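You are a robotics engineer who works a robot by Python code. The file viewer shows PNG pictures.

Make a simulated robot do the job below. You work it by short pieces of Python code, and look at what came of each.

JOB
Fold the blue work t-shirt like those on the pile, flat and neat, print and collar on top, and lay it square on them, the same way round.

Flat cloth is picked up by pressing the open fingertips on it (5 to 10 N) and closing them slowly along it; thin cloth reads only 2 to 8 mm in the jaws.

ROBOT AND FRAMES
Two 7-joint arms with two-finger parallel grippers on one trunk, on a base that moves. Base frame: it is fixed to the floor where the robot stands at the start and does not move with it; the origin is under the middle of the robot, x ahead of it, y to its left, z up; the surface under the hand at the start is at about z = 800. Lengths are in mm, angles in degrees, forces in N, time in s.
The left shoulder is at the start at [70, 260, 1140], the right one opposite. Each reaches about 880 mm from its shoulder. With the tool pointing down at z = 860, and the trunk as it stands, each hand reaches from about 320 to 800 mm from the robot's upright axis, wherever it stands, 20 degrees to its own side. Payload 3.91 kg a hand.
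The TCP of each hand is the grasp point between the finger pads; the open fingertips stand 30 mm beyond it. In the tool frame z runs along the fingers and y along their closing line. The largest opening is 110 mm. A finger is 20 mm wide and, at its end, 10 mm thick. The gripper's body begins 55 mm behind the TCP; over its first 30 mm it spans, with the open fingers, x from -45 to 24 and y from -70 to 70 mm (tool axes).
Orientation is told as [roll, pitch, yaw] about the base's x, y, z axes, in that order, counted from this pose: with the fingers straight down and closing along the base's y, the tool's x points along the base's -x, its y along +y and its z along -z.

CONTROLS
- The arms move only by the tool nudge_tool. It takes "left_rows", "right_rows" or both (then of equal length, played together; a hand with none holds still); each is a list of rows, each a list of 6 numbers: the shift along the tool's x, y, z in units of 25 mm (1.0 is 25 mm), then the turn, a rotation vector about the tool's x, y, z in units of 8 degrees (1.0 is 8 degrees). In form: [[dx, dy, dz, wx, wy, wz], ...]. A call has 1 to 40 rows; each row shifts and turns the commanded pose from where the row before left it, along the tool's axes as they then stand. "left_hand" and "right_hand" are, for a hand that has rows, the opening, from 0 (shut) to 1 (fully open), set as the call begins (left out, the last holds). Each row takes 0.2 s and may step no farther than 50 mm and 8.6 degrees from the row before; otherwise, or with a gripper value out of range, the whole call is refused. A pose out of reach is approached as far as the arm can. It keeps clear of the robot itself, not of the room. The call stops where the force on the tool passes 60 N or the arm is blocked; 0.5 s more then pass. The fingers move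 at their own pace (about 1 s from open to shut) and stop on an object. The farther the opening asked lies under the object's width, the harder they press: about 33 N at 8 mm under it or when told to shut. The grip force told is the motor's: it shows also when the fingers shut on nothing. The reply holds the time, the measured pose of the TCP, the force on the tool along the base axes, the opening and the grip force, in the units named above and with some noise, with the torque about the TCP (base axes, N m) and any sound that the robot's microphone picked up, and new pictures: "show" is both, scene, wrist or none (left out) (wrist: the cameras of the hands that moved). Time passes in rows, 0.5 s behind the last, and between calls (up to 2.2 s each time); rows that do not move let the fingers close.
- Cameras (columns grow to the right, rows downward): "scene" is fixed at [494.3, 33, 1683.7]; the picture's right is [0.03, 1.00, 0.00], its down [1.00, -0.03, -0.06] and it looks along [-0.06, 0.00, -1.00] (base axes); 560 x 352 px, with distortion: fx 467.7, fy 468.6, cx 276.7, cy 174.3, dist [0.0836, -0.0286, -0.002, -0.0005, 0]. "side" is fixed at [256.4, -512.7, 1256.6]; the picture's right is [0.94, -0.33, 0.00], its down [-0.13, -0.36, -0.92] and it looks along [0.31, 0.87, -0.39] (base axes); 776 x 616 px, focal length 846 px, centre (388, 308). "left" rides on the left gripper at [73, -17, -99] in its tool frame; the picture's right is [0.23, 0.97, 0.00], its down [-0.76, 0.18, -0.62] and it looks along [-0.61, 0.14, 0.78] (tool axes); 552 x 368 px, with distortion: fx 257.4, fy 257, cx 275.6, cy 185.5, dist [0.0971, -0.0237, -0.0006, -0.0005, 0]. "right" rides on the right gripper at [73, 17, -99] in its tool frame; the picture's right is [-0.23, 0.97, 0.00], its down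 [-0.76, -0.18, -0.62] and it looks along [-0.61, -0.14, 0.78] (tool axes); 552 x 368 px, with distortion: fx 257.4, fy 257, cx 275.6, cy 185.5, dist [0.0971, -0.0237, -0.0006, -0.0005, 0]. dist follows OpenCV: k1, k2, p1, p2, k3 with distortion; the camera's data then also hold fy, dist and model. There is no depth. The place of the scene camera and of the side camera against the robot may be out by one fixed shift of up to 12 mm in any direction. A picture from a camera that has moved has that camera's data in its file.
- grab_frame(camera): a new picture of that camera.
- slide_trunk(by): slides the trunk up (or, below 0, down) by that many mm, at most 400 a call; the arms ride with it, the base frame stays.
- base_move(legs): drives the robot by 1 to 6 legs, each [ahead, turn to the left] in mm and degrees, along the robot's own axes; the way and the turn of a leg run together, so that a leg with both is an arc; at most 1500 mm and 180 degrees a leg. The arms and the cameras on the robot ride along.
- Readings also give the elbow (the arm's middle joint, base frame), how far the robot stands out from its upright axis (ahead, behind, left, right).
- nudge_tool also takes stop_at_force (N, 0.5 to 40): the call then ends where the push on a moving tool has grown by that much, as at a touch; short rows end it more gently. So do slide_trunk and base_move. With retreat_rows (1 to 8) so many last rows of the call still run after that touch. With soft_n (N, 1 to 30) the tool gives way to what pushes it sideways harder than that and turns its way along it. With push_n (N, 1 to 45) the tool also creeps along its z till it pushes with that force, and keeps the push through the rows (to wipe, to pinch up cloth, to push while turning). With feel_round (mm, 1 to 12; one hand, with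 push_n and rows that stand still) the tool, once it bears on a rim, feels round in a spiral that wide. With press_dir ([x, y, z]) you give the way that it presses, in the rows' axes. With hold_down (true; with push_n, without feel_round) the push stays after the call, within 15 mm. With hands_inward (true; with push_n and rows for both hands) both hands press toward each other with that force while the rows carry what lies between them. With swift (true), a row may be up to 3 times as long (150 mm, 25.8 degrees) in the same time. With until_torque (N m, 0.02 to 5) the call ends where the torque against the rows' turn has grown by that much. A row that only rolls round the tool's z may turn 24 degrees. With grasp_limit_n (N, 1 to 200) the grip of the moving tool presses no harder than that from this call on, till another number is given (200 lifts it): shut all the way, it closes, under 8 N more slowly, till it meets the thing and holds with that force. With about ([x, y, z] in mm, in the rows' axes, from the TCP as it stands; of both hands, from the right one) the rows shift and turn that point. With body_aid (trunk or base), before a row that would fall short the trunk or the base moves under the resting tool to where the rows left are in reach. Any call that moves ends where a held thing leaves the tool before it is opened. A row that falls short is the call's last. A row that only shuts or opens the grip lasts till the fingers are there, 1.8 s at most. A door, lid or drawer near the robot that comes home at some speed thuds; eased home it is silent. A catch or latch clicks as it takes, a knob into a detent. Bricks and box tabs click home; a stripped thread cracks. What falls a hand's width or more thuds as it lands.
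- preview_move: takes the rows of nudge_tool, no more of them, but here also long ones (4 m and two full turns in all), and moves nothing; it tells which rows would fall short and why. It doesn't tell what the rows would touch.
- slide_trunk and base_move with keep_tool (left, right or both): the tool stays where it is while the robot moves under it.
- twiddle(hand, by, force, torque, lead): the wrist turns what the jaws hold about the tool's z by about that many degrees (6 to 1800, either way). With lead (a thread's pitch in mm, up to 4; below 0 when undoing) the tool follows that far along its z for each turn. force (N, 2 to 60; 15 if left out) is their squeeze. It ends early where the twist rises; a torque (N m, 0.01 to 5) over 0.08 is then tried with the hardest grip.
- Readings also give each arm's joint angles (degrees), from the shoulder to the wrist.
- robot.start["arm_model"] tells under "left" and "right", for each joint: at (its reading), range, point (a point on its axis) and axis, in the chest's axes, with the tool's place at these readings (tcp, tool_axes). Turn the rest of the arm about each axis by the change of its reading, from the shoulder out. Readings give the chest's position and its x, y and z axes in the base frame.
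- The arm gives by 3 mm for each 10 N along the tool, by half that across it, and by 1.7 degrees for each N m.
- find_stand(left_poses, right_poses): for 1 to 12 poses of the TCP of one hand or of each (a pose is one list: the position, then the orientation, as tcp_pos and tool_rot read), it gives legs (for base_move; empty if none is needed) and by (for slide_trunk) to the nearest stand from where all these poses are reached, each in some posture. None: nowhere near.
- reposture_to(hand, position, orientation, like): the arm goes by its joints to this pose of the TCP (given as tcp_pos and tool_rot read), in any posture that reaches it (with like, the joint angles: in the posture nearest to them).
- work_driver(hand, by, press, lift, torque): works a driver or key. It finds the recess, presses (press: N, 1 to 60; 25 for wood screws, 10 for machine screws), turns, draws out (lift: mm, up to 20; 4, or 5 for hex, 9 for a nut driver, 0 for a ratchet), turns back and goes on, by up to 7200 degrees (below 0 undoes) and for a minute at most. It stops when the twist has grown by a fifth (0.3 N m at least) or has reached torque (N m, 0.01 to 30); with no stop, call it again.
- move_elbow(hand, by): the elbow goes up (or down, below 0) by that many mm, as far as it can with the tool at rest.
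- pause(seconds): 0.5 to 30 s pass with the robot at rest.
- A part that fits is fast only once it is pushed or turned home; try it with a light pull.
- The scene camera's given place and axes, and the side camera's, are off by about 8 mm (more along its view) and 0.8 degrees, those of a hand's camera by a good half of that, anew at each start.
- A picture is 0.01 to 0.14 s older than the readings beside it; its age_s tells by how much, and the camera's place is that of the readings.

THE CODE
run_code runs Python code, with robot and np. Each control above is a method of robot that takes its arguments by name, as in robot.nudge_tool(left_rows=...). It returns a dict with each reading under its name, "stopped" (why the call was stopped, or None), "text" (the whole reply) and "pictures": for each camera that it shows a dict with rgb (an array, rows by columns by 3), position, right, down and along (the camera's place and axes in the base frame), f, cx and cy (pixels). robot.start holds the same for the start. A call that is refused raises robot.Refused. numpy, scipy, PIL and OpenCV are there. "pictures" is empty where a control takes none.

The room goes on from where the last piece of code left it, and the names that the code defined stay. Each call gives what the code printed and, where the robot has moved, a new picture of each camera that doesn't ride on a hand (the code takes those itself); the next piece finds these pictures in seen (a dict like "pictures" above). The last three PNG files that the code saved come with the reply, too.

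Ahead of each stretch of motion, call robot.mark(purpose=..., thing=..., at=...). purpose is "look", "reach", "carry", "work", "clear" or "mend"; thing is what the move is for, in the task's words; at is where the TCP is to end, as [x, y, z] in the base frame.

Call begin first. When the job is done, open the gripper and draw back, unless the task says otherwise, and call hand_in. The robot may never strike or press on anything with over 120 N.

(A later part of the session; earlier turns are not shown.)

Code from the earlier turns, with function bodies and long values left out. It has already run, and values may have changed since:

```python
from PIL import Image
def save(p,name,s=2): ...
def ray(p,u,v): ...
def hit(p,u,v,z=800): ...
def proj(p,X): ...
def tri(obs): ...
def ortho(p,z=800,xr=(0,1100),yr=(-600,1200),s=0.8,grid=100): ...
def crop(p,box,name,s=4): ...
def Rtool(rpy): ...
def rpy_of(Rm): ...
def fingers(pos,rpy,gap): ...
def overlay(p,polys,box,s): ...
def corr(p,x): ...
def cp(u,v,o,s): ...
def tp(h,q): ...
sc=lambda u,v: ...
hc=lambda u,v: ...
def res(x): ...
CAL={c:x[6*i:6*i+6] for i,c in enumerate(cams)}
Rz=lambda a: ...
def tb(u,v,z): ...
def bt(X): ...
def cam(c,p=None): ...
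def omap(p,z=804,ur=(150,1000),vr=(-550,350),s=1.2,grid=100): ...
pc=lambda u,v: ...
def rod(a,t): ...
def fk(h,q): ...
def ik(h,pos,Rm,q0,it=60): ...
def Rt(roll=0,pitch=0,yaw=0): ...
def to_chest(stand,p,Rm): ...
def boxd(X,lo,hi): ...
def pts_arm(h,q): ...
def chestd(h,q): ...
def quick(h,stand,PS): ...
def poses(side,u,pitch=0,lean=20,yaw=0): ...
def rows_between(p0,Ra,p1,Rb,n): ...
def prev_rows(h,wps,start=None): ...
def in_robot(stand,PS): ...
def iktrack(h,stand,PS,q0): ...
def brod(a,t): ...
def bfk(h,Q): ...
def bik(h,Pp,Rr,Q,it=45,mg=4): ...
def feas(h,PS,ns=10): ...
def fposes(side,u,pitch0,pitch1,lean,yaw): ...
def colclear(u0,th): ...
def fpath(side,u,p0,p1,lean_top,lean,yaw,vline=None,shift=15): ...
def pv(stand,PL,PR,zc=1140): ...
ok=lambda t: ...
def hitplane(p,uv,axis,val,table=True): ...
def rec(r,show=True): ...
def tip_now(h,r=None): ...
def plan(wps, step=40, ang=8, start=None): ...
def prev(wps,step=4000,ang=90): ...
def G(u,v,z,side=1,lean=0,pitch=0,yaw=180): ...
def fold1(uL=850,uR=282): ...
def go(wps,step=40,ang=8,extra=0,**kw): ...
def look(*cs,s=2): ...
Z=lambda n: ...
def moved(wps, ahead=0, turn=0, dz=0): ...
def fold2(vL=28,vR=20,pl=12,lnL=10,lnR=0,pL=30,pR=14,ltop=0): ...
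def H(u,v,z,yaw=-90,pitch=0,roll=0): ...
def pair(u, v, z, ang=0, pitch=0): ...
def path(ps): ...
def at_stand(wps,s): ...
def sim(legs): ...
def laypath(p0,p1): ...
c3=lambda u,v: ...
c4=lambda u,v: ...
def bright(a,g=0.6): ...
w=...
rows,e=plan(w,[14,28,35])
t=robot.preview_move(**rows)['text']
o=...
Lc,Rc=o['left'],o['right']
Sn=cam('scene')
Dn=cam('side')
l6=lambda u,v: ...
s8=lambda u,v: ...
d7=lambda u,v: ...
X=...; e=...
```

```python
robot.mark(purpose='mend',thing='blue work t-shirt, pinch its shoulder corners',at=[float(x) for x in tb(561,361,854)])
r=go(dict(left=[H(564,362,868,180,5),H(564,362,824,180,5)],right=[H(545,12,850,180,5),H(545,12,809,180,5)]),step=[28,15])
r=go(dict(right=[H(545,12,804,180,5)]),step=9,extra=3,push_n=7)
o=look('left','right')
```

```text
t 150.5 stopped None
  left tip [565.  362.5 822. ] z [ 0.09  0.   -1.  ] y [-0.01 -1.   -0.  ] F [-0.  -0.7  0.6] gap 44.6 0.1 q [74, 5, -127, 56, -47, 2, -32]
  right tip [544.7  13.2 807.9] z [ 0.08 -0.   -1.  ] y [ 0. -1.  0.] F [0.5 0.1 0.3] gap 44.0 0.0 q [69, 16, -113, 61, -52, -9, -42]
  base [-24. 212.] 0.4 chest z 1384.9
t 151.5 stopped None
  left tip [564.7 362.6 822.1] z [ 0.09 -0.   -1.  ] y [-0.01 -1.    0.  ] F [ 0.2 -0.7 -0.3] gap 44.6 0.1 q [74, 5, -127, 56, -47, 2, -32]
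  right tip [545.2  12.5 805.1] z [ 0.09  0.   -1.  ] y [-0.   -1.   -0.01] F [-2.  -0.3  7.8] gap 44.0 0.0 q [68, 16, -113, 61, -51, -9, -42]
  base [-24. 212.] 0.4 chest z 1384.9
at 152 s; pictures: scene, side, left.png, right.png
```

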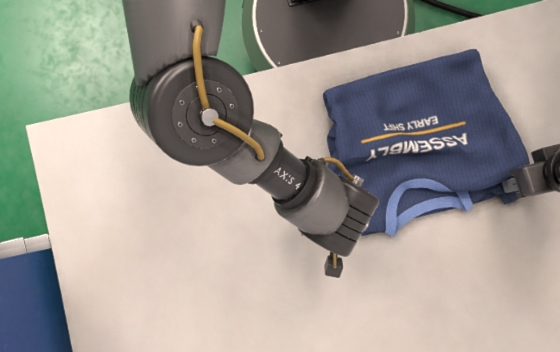

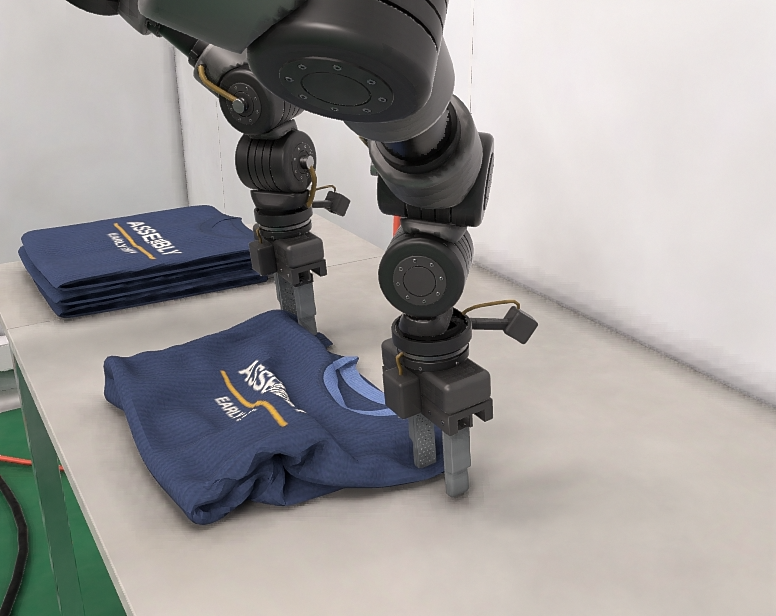

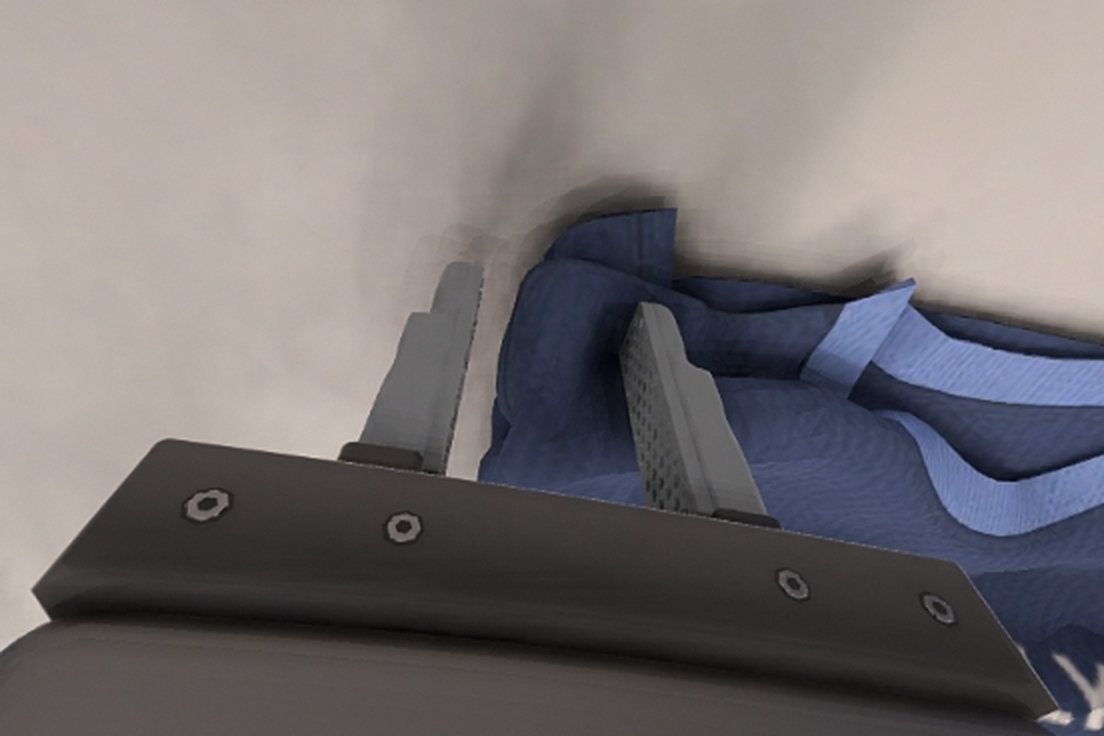

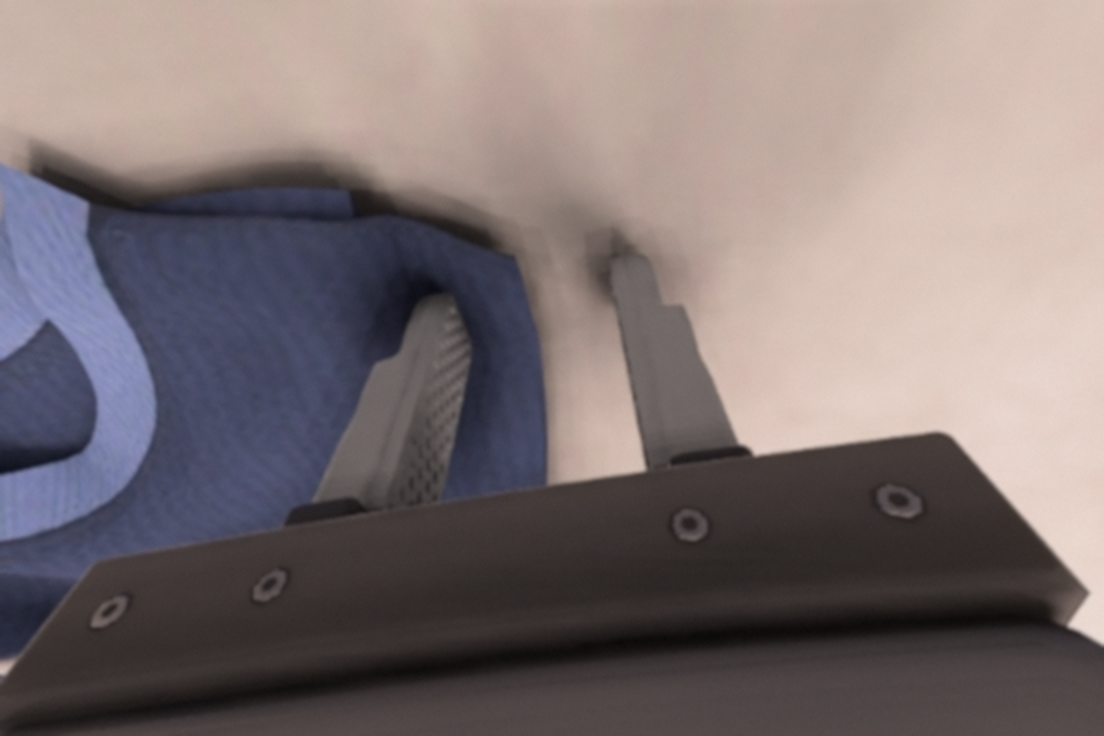

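```python
r=rec(robot.nudge_tool(left_rows=Z(7),right_rows=Z(7),left_hand=0,right_hand=0,grasp_limit_n=60))
if min(r['left_finger_gap'],r['right_finger_gap'])>1.5:
    robot.mark(purpose='mend',thing='blue work t-shirt, lift it by the shoulders so that it falls open',at=[float(x) for x in tb(500,390,1490)])
    r=go(dict(left=[H(560,366,850,180,5),H(545,372,930,180,5)],right=[H(545,12,840,180,5),H(545,10,930,180,5)]),step=[14,24],grasp_limit_n=200)
o=look('left','right')
```

```text
t 153.5 stopped None
  left tip [564.7 362.3 822.6] z [ 0.09 -0.   -1.  ] y [-0.01 -1.    0.  ] F [-0.  -0.7  0. ] gap 4.4 33.0 q [75, 5, -127, 56, -46, 2, -32]
  right tip [545.9  12.5 805.3] z [ 0.09  0.01 -1.  ] y [-0.01 -1.   -0.01] F [-0.5  2.   7.1] gap 3.3 32.5 q [68, 16, -112, 61, -51, -9, -42]
  base [-24. 212.] 0.4 chest z 1382.6
t 155.4 stopped None
  left tip [544.1 372.  931.3] z [ 0.09  0.   -1.  ] y [ 0. -1.  0.] F [ 0.1 -2.7 -0.9] gap 4.4 33.4 q [86, 15, -119, 80, -58, -3, -24]
  right tip [542.7  11.1 925.6] z [ 0.09 -0.   -1.  ] y [ 0.   -1.    0.01] F [ 0.8  1.5 -0.9] gap 3.3 32.9 q [80, 23, -107, 81, -65, -10, -32]
  base [-24. 212.] 0.4 chest z 1384.4
at 156 s; pictures: scene, side, left.png, right.png
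```

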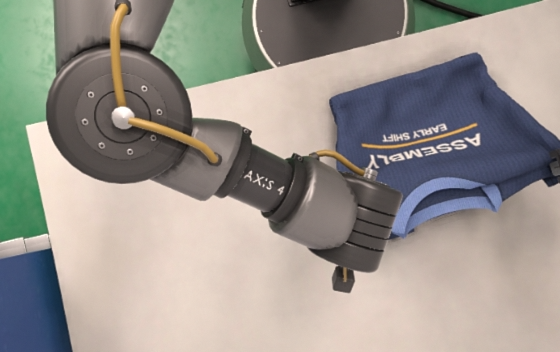

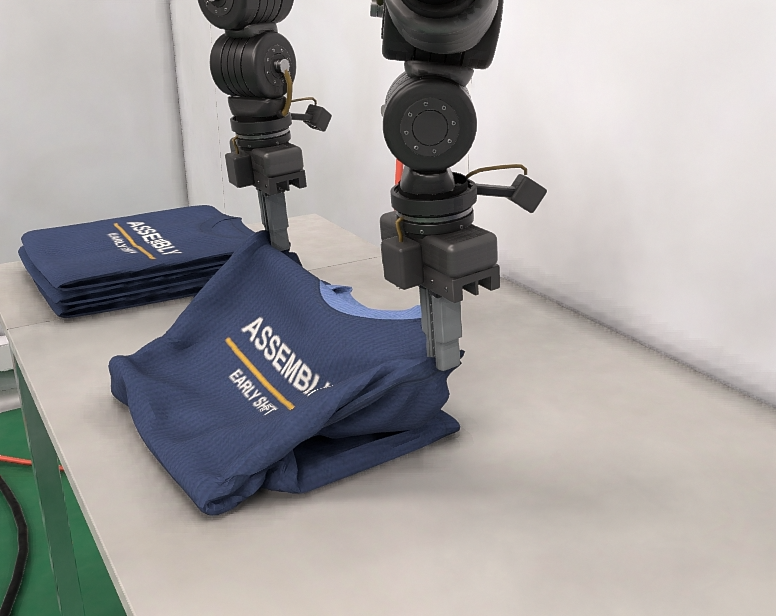

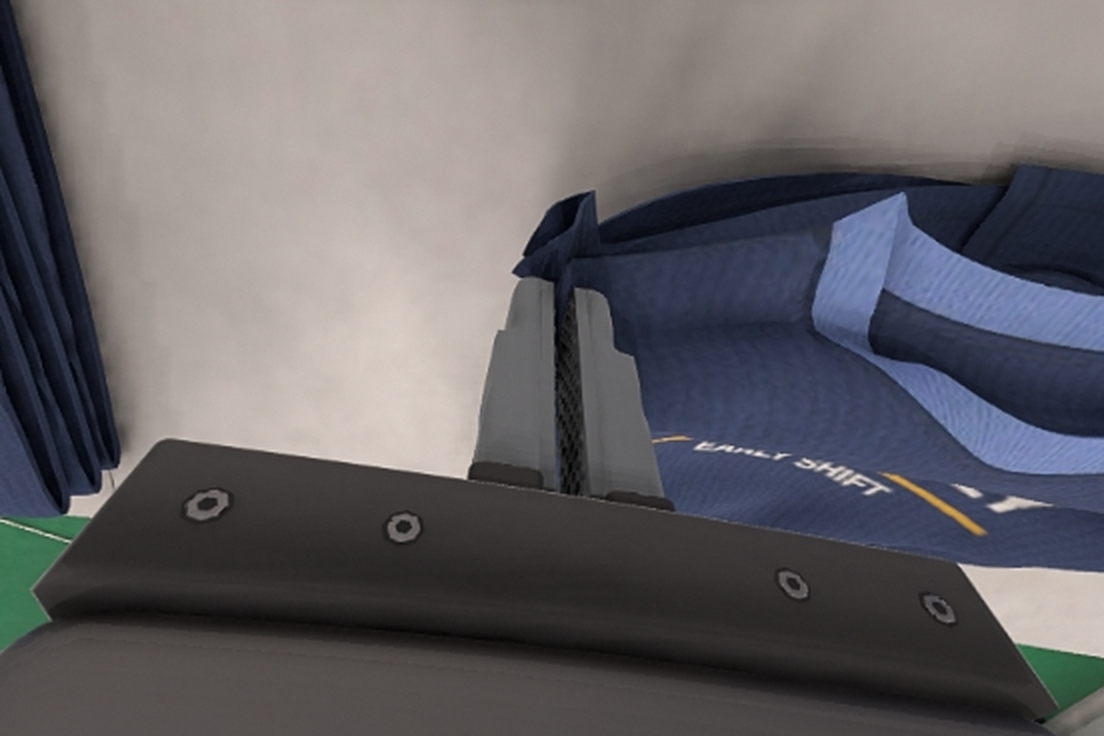

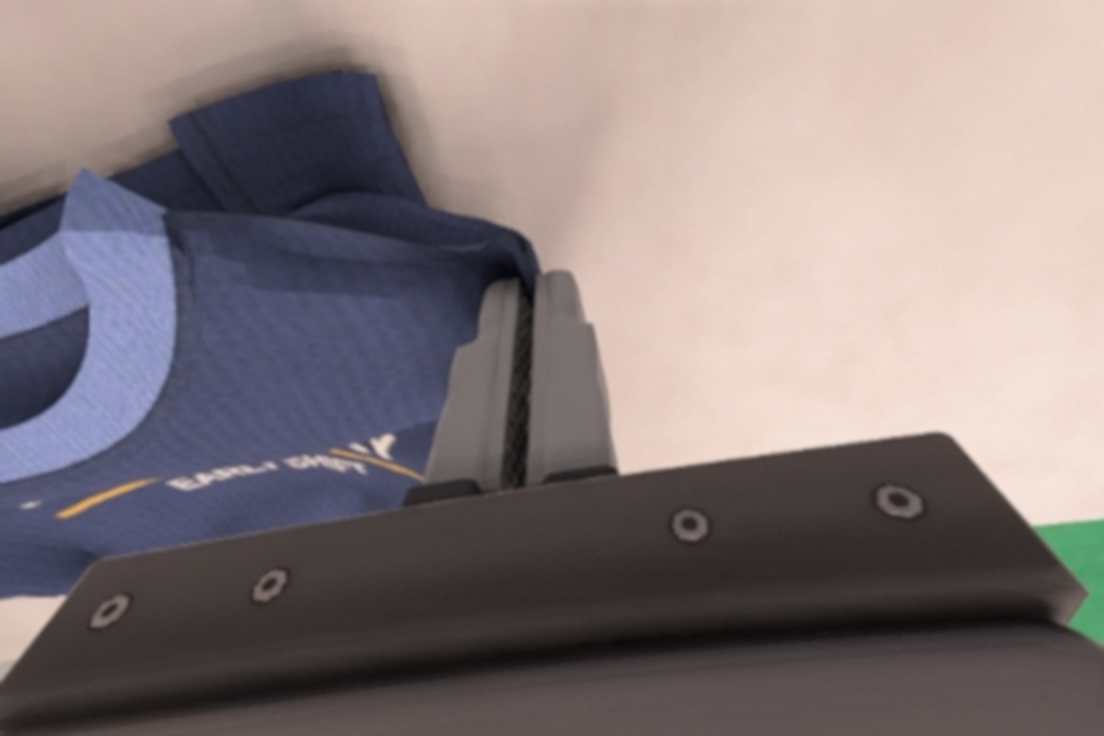

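```python
def sh(u,z,pitch,vc=191,sep=358): return dict(left=H(u,vc+sep/2,z,180,pitch),right=H(u,vc-sep/2,z,180,pitch))
for pt in(20,35,50):
  for ut in(520,600,660):
    w=path([sh(500,1150,pt*.4),sh(ut,1350,pt*.8),sh(ut,1480,pt),sh(660,1440,pt),sh(500,1280,pt*.7),sh(335,1120,10),sh(470,970,10),sh(610,820,10)])
    t,e=prev(w,70,15);print(pt,ut,e,[l[:120] for l in t.split('\n')])
```

```text
20 520 [4, 7, 9, 12, 16, 20, 23, 26] ['left hand would fall short: row 20 (row 20: joint 3, 4 at its end (1 is at the shoulder); short by 6.0 mm and 0.0 degree', 'right hand would fall short: row 20 (row 20: joint 3, 4 at its end (1 is at the shoulder); short by 30.0 mm and 0.0 degr']
20 600 [4, 8, 10, 12, 16, 20, 23, 26] ['left hand would fall short: row 20 (row 20: joint 3, 4 at its end (1 is at the shoulder); short by 5.0 mm and 0.0 degree', 'right hand would fall short: row 20 (row 20: joint 3, 4 at its end (1 is at the shoulder); short by 28.0 mm and 1.0 degr']
20 660 [4, 8, 10, 11, 15, 19, 22, 25] ['left hand would fall short: row 10, 19 (row 10: joint 3 at its end (1 is at the shoulder); short by 10.0 mm and 0.0 degr', 'right hand would fall short: row 19 (row 19: joint 3, 4 at its end (1 is at the shoulder); short by 30.0 mm and 0.0 degr']
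35 520 [4, 7, 9, 12, 16, 20, 23, 26] ['right hand would fall short: row 20 (row 20: joint 3, 4 at its end (1 is at the shoulder); short by 37.0 mm and 2.0 degr']
35 600 [4, 8, 10, 12, 16, 20, 23, 26] ['right hand would fall short: row 20 (row 20: joint 3, 4 at its end (1 is at the shoulder); short by 37.0 mm and 3.0 degr']
35 660 [4, 8, 10, 11, 15, 19, 22, 25] ['right hand would fall short: row 19 (row 19: joint 3, 4 at its end (1 is at the shoulder); short by 37.0 mm and 2.0 degr']
50 520 [4, 7, 9, 12, 16, 20, 23, 26] ['left hand would fall short: row 20 (row 20: joint 3, 4 at its end (1 is at the shoulder); short by 8.0 mm and 1.0 degree', 'right hand would fall short: row 19, 20 (row 19: joint 3, 4 at its end (1 is at the shoulder); short by 7.0 mm and 1.0 d']
50 600 [4, 8, 10, 12, 16, 20, 23, 26] ['right hand would fall short: row 19, 20 (row 19: joint 3, 4 at its end (1 is at the shoulder); short by 8.0 mm and 1.0 d']
50 660 [4, 8, 10, 11, 15, 19, 22, 25] ['left hand would fall short: row 19 (row 19: joint 3, 4 at its end (1 is at the shoulder); short by 8.0 mm and 1.0 degree', 'right hand would fall short: row 19 (row 19: joint 3, 4 at its end (1 is at the shoulder); short by 57.0 mm and 6.0 degr']
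at 156 s; pictures: scene, side
```

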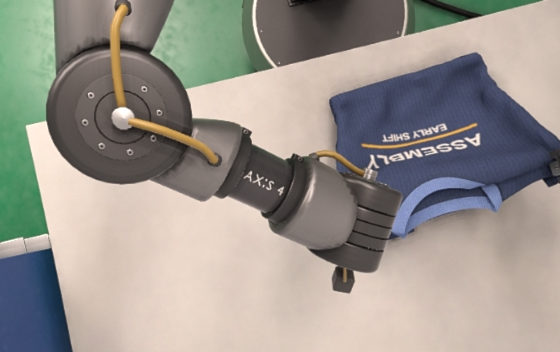

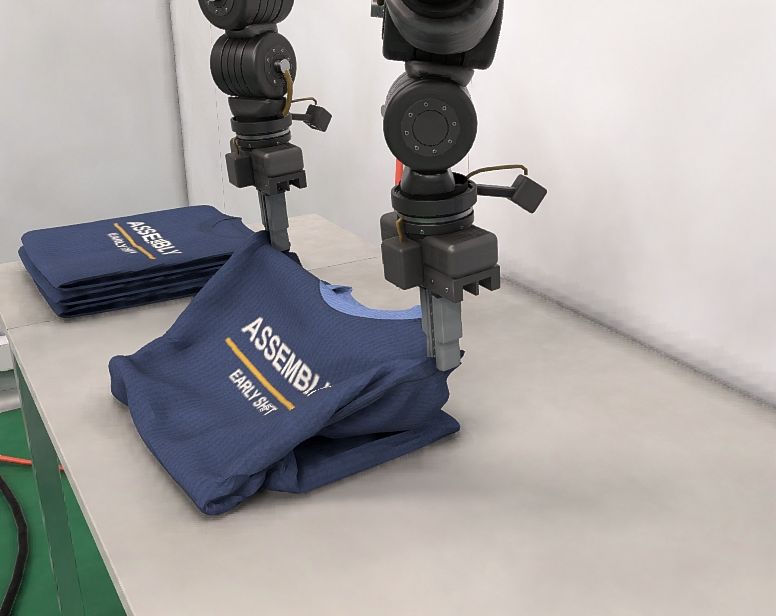

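```python
w=path([sh(500,1100,15,200),sh(520,1280,38,215),sh(620,1465,62,225)])
t,e=prev(w,30,8);print(t,e)
if t.startswith('every'):
    r=go(w,step=28)
    print(bt(r['right_elbow']),bt(r['left_elbow']))
    o=look('left','right')
```

```text
every row is in reach [7, 13, 20]
t 161.2 stopped None
  left tip [ 619.7  404.1 1463.3] z [ 0.88 -0.01 -0.47] y [-0.01 -1.   -0.  ] F [-0.6 -0.2 -0.4] gap 4.4 32.5 q [138, 28, -110, 111, -68, -21, -9]
  right tip [ 622.9   48.1 1463.7] z [ 0.88 -0.   -0.47] y [-0.   -1.    0.01] F [ 0.2  0.3 -0.2] gap 3.0 32.9 q [141, 22, -114, 110, -67, -19, -4]
  base [-24. 212.] 0.4 chest z 1384.5
[ 284.4646356  -167.57231601 1657.2       ] [ 278.54956743  623.60557926 1640.8       ]
at 162 s; pictures: scene, side, left.png, right.png
```

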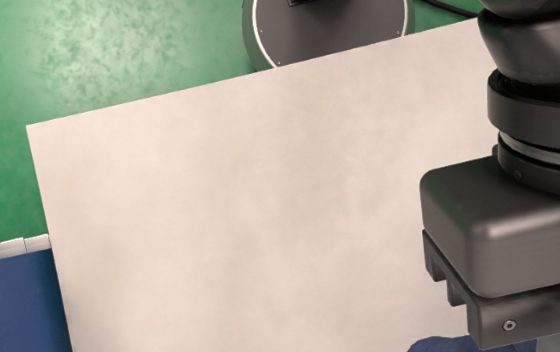

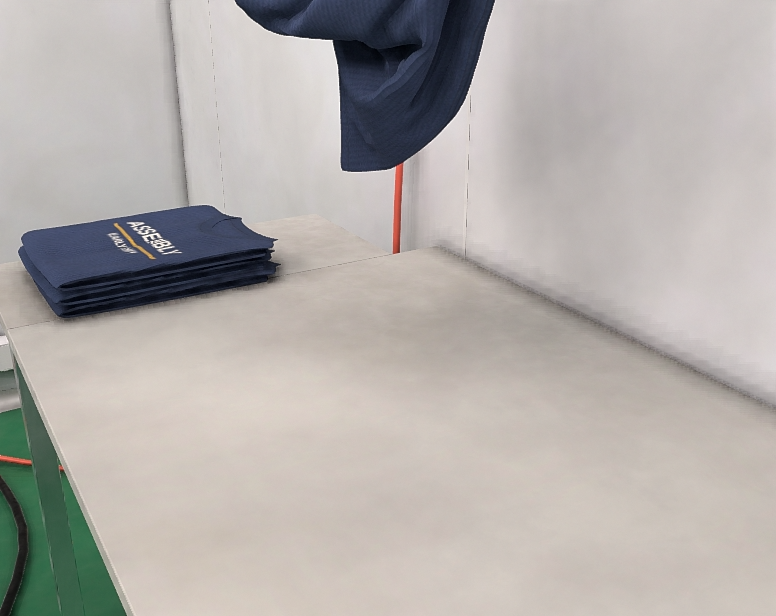

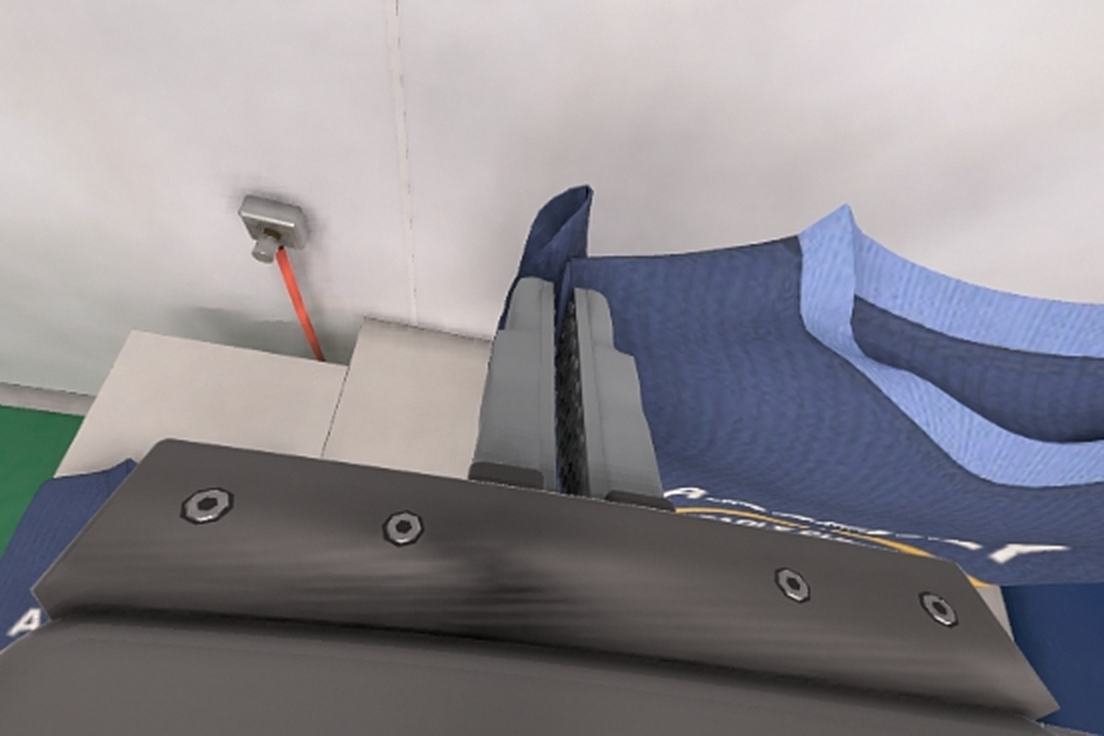

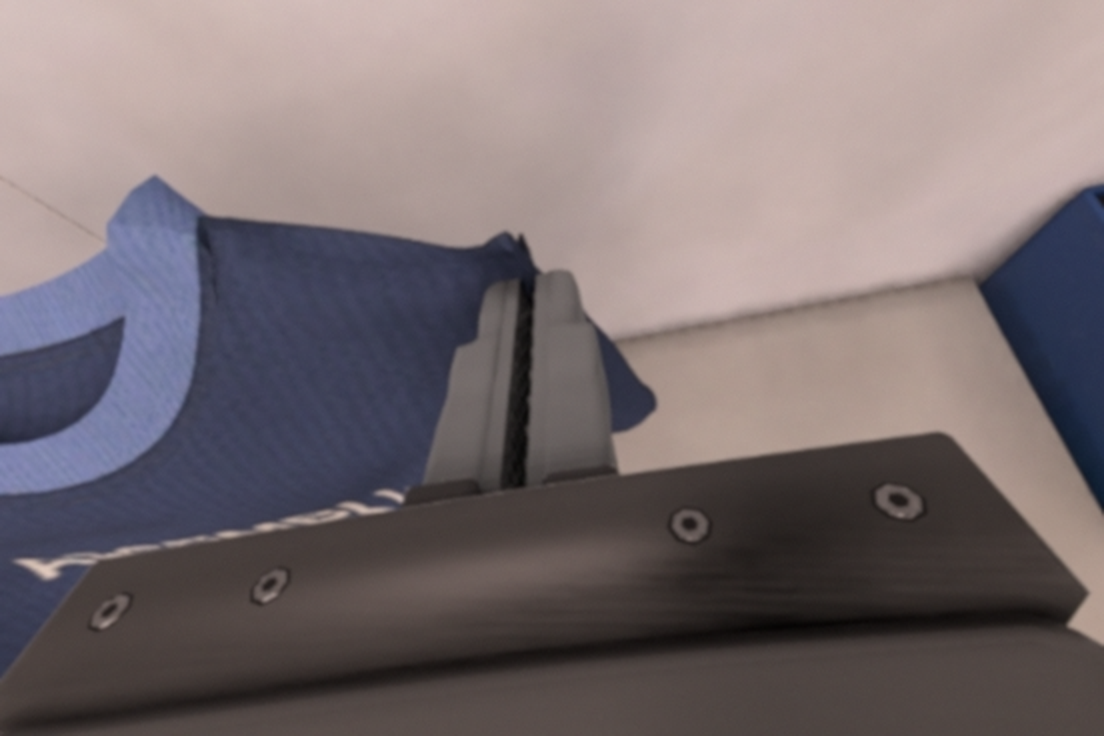

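```python
Dn=cam('side');crop(bright(Dn['rgb'],0.6),(200,0,520,200),'a.png',3.5);crop(bright(o['left']['rgb'],0.6),(220,80,340,200),'b.png',7)
print(hitplane(Dn,(350,170),0,620),hitplane(Dn,(290,37),0,620))
for u1,p1 in[(380,10),(400,15),(420,20)]:
    w=path([sh(480,1350,35,200),sh(u1,1260,p1,190),sh(500,1050,15,190),sh(610,900,15,190),sh(660,815,15,190)])
    t,e=prev(w,70,15);print(u1,p1,e,[l[:120] for l in t.split('\n')])
```

```text
[ 620.  316. 1030.] [ 620.  466. 1169.]
380 10 [3, 5, 9, 12, 14] ['every row is in reach']
400 15 [3, 5, 9, 12, 14] ['every row is in reach']
420 20 [3, 5, 9, 12, 14] ['every row is in reach']
at 165 s; pictures: scene, side, a.png, b.png
```

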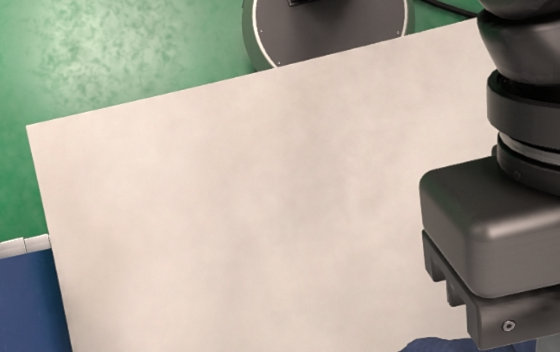

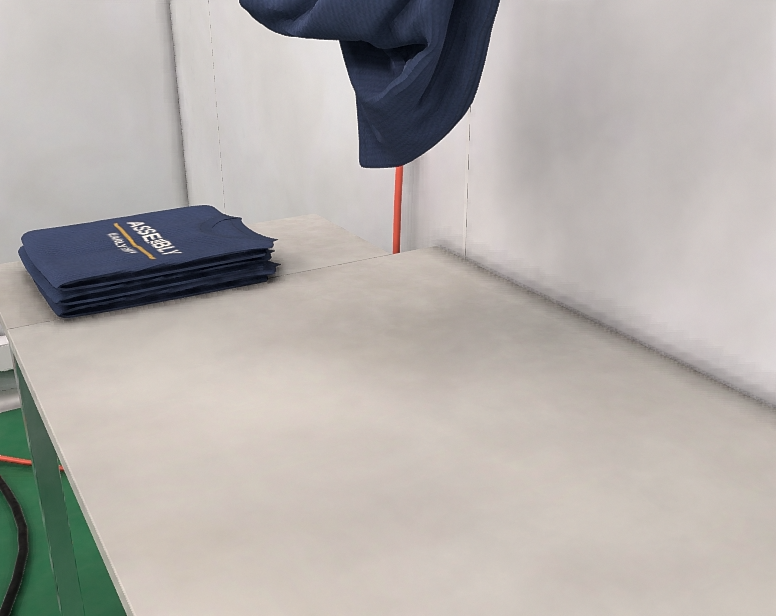

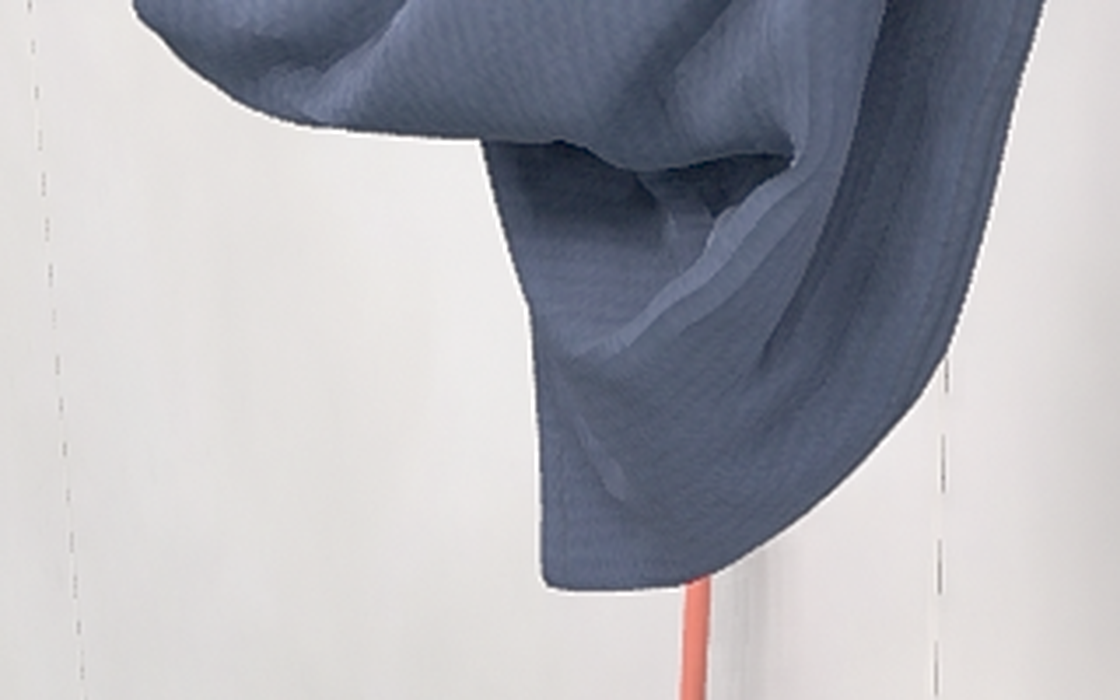

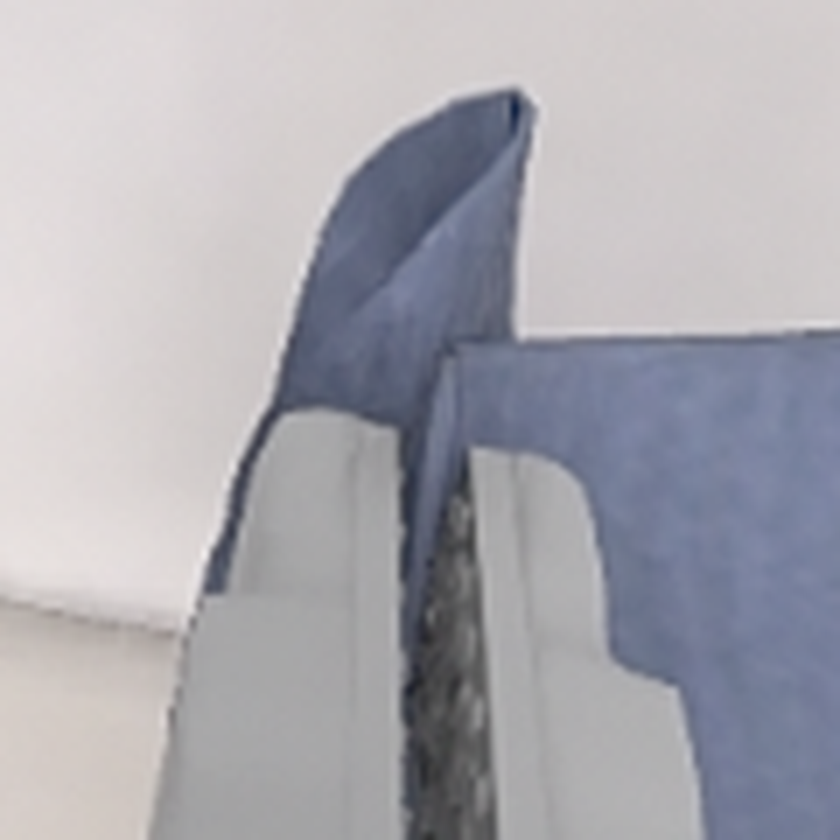

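```python
import inspect, time
o=look('scene','side','left','right')
im=Image.new('RGB',(1104*2,736))
im.paste(Image.open('left.png'),(0,0));im.paste(Image.open('right.png'),(1104,0));im.save('lr.png')
save(o['scene'],'scene.png',2.5);save(o['side'],'side.png',1.5)
```

```text
at 165 s; pictures: right.png, scene.png, side.png
```

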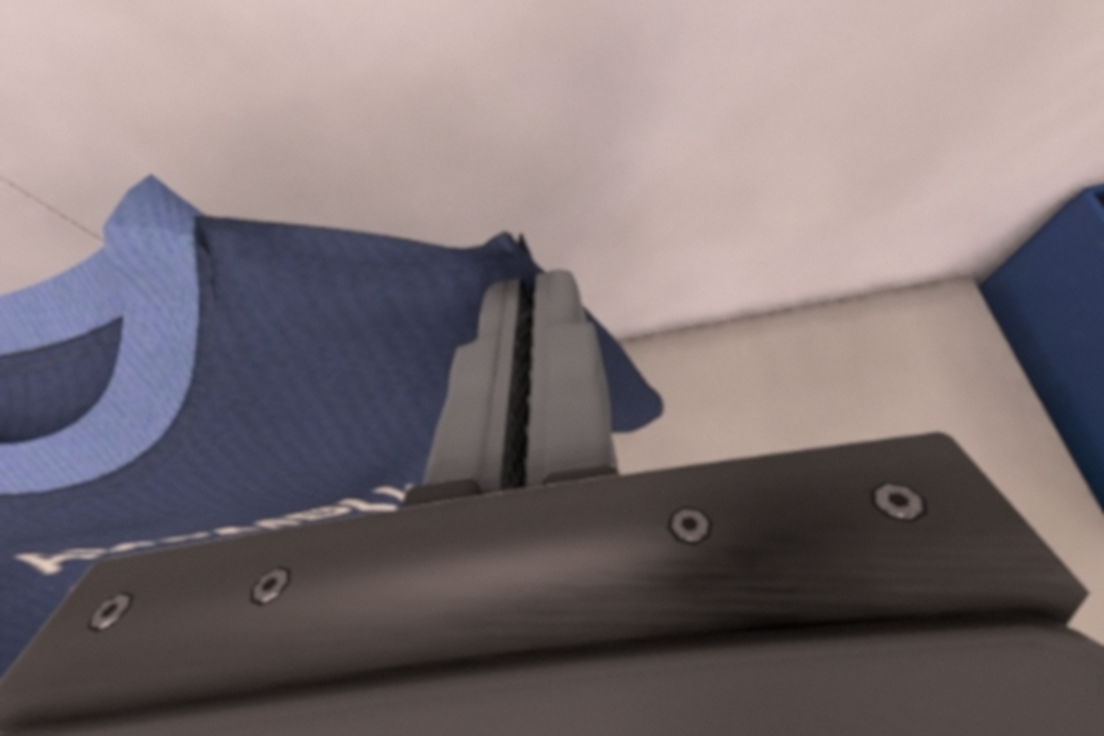

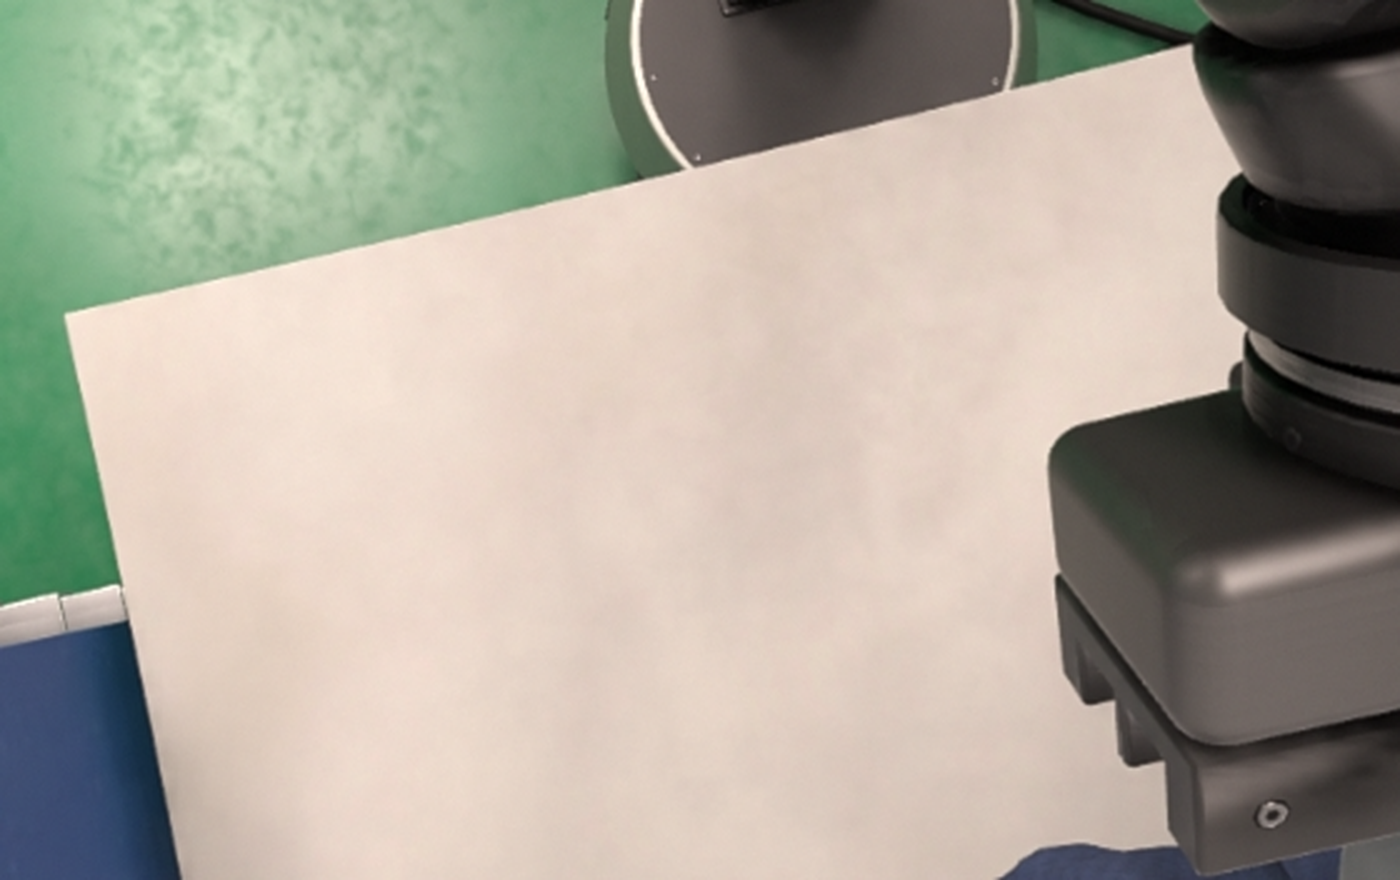

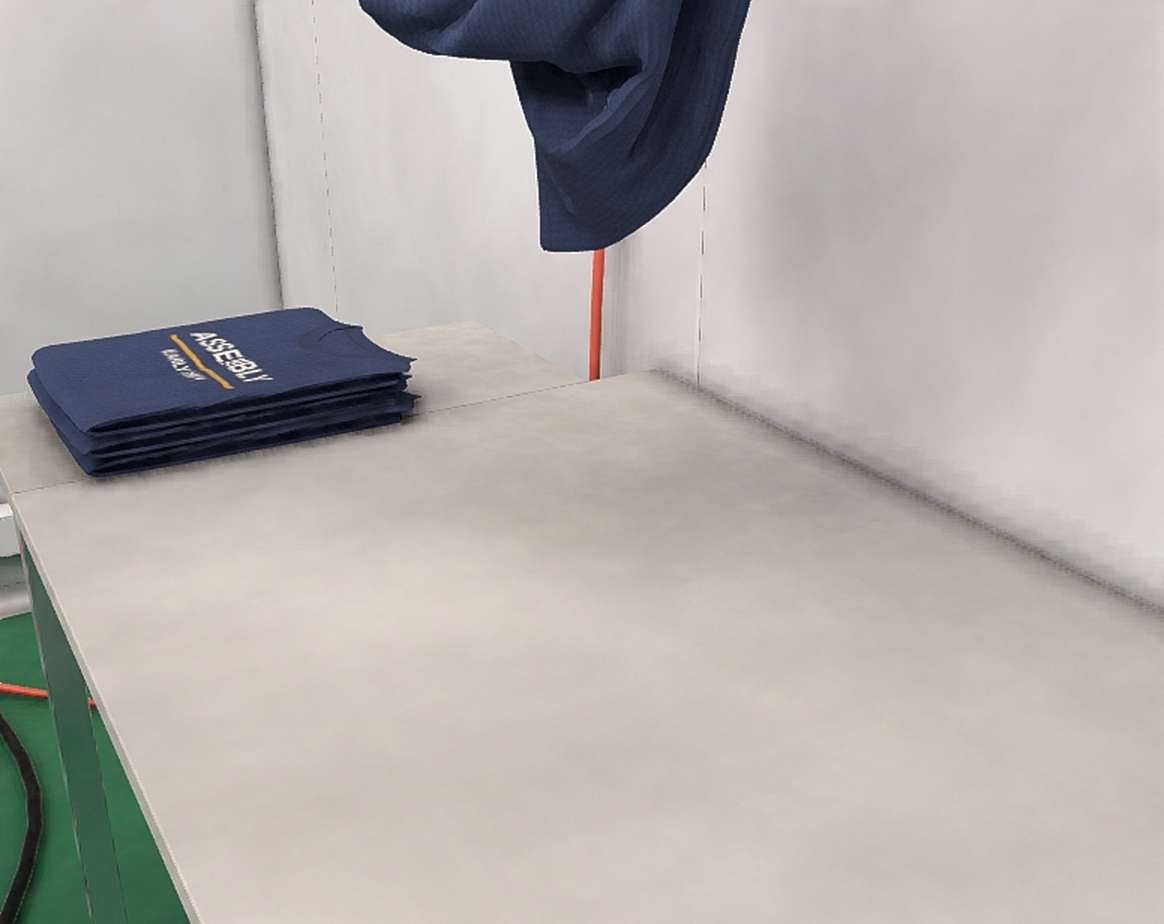

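View /tmp/lr.png

```text
The path /tmp/lr.png does not exist. Please provide a valid path.
```

```python
import os;print(os.getcwd())
save(bright(o['left']['rgb'],0.7),'left.png',2.2)
crop(bright(o['left']['rgb'],0.6),(200,70,360,190),'lc.png',7)
```

```text
/workdir/runs/start0
at 165 s; pictures: left.png, lc.png
```

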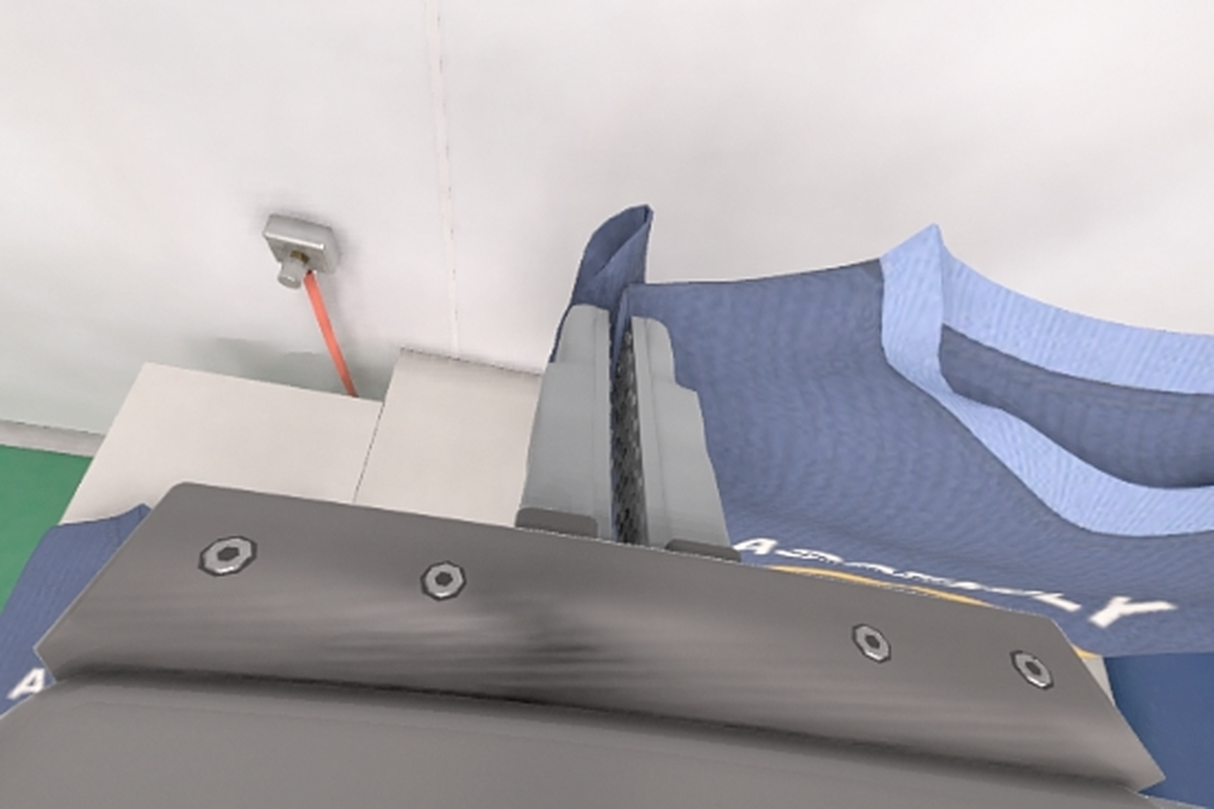

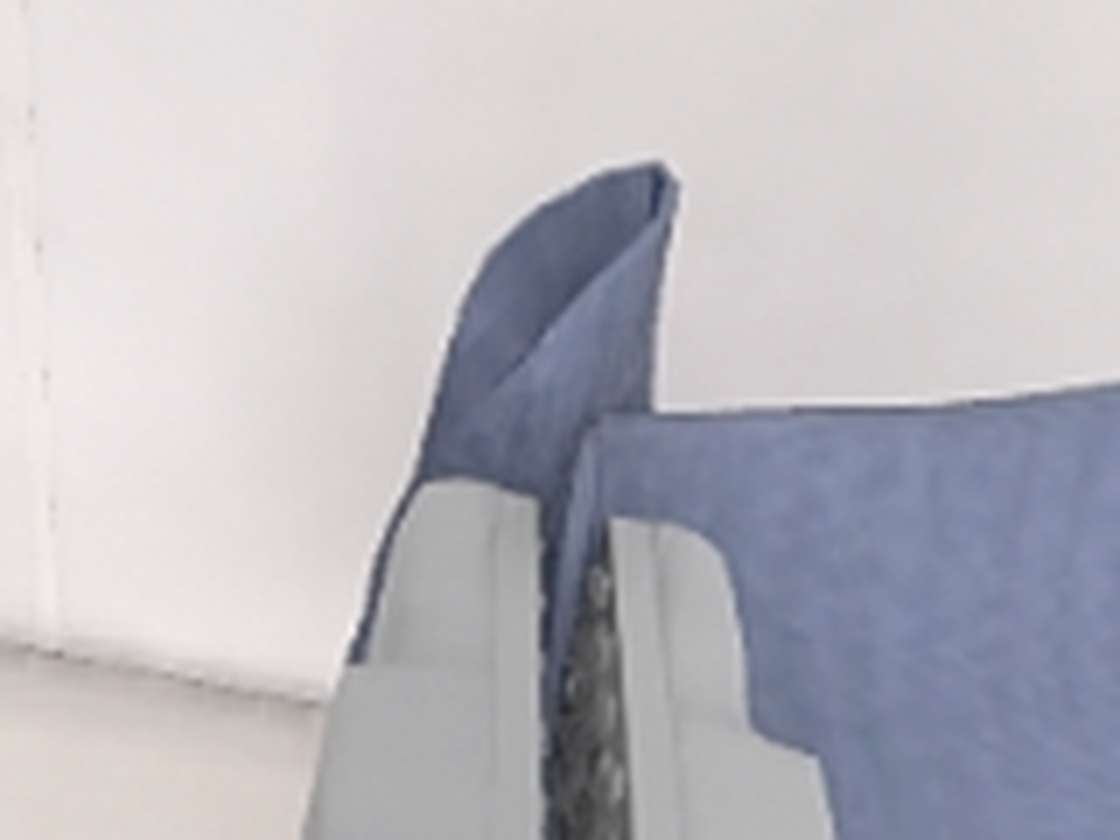

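```python
for u in (580,620,660):
    print(u,[hitplane(o['side'],cp(x,y,(0,0),1.5),0,u) for x,y in[(543,249),(600,249),(512,60),(700,170),(748,5),(360,5),(430,52)]])
def pr(u,v,z,ang,pitch,sep=358,yaw=180):
    B=Rz(ang);Rm=B@Rt(0,-pitch,yaw);c=np.array([u,v,z],float);d=B@np.array([0,sep/2,0])
    return dict(left=(c+d,Rm),right=(c-d,Rm))
def short(t): return t[:420]
for S in [(35,202,-20,1230),(60,195,-25,1230),(35,202,-10,1230),(0,210,-15,1230)]:
  for vs in (370,330):
    w=path([pr(600,40,1305,-50,62),pr(560,vs-500,1290,-90,55),pr(560,vs-250,1040,-90,45),pr(560,vs-60,860,-90,35),pr(560,vs,815,-90,30)])
    print(S,vs,short(prev(at_stand(w,S))[0]))
p=robot.start['pictures']
save(omap(corr(p['scene'],CAL['scene']),804,(150,1000),(-550,600),1.0),'start.png',1)
```

```text
580 [array([ 580.,  216., 1059.]), array([ 580.,  141., 1074.]), array([ 580.,  255., 1182.]), array([ 580.,   35., 1138.]), array([ 5.800e+02, -1.000e+00,  1.226e+03]), array([ 580.,  526., 1207.]), array([ 580.,  389., 1178.])]
620 [array([ 620.,  287., 1041.]), array([ 620.,  205., 1056.]), array([ 620.,  331., 1175.]), array([ 620.,   90., 1127.]), array([ 620.,   50., 1223.]), array([ 620.,  626., 1203.]), array([ 620.,  476., 1171.])]
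660 [array([ 660.,  359., 1022.]), array([ 660.,  270., 1039.]), array([ 660.,  406., 1168.]), array([ 660.,  145., 1116.]), array([ 660.,  101., 1221.]), array([ 660.,  727., 1198.]), array([ 660.,  564., 1164.])]
(35, 202, -20, 1230) 370 right hand would fall short: row 3, 4, 5 (row 3: the arm would meet the robot's body; short by 336.0 mm and 10.0 degrees; no clear posture reaches the last pose from here; with body_aid the robot looks for a place from which the rows are in reach)
(35, 202, -20, 1230) 330 left hand would fall short: row 2 (row 2: the arm is stretched; short by 27.0 mm and 3.0 degrees; another posture of the arm reaches the last pose; with body_aid the robot looks for a place from which the rows are in reach)
right hand would fall short: row 3, 4, 5 (row 3: the arm would meet the robot's body; short by 274.0 mm and 8.0 degrees; no clear posture reaches the last pose from here; with body_aid the robot l
(60, 195, -25, 1230) 370 right hand would fall short: row 2, 3, 4, 5 (row 2: the arm would meet the robot's body; short by 11.0 mm and 5.0 degrees; no clear posture reaches the last pose from here; with body_aid the robot looks for a place from which the rows are in reach)
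(60, 195, -25, 1230) 330 right hand would fall short: row 3, 4, 5 (row 3: the arm would meet the robot's body; short by 298.0 mm and 8.0 degrees; no clear posture reaches the last pose from here; with body_aid the robot looks for a place from which the rows are in reach)
(35, 202, -10, 1230) 370 left hand would fall short: row 2, 3 (row 2: the arm is stretched; short by 52.0 mm and 8.0 degrees; another posture of the arm reaches the last pose; with body_aid the robot looks for a place from which the rows are in reach)
right hand would fall short: row 3, 4, 5 (row 3: the arm would meet the robot's body; short by 234.0 mm and 7.0 degrees; no clear posture reaches the last pose from here; with body_aid the robo
(35, 202, -10, 1230) 330 left hand would fall short: row 2, 3 (row 2: the arm is stretched; short by 79.0 mm and 10.0 degrees; another posture of the arm reaches the last pose; with body_aid the robot looks for a place from which the rows are in reach)
right hand would fall short: row 3, 4, 5 (row 3: the arm would meet the robot's body; short by 185.0 mm and 5.0 degrees; no clear posture reaches the last pose from here; with body_aid the rob
(0, 210, -15, 1230) 370 left hand would fall short: row 2, 3 (row 2: the arm is stretched; short by 65.0 mm and 10.0 degrees; another posture of the arm reaches the last pose; with body_aid the robot looks for a place from which the rows are in reach)
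right hand would fall short: row 3, 4, 5 (row 3: the arm would meet the robot's body; short by 317.0 mm and 10.0 degrees; no clear posture reaches the last pose from here; with body_aid the ro
(0, 210, -15, 1230) 330 left hand would fall short: row 2, 3 (row 2: the arm is stretched; short by 91.0 mm and 12.0 degrees; another posture of the arm reaches the last pose; with body_aid the robot looks for a place from which the rows are in reach)
right hand would fall short: row 3, 4, 5 (row 3: the arm would meet the robot's body; short by 250.0 mm and 7.0 degrees; no clear posture reaches the last pose from here; with body_aid the rob
at 165 s; pictures: scene, side, start.png
```

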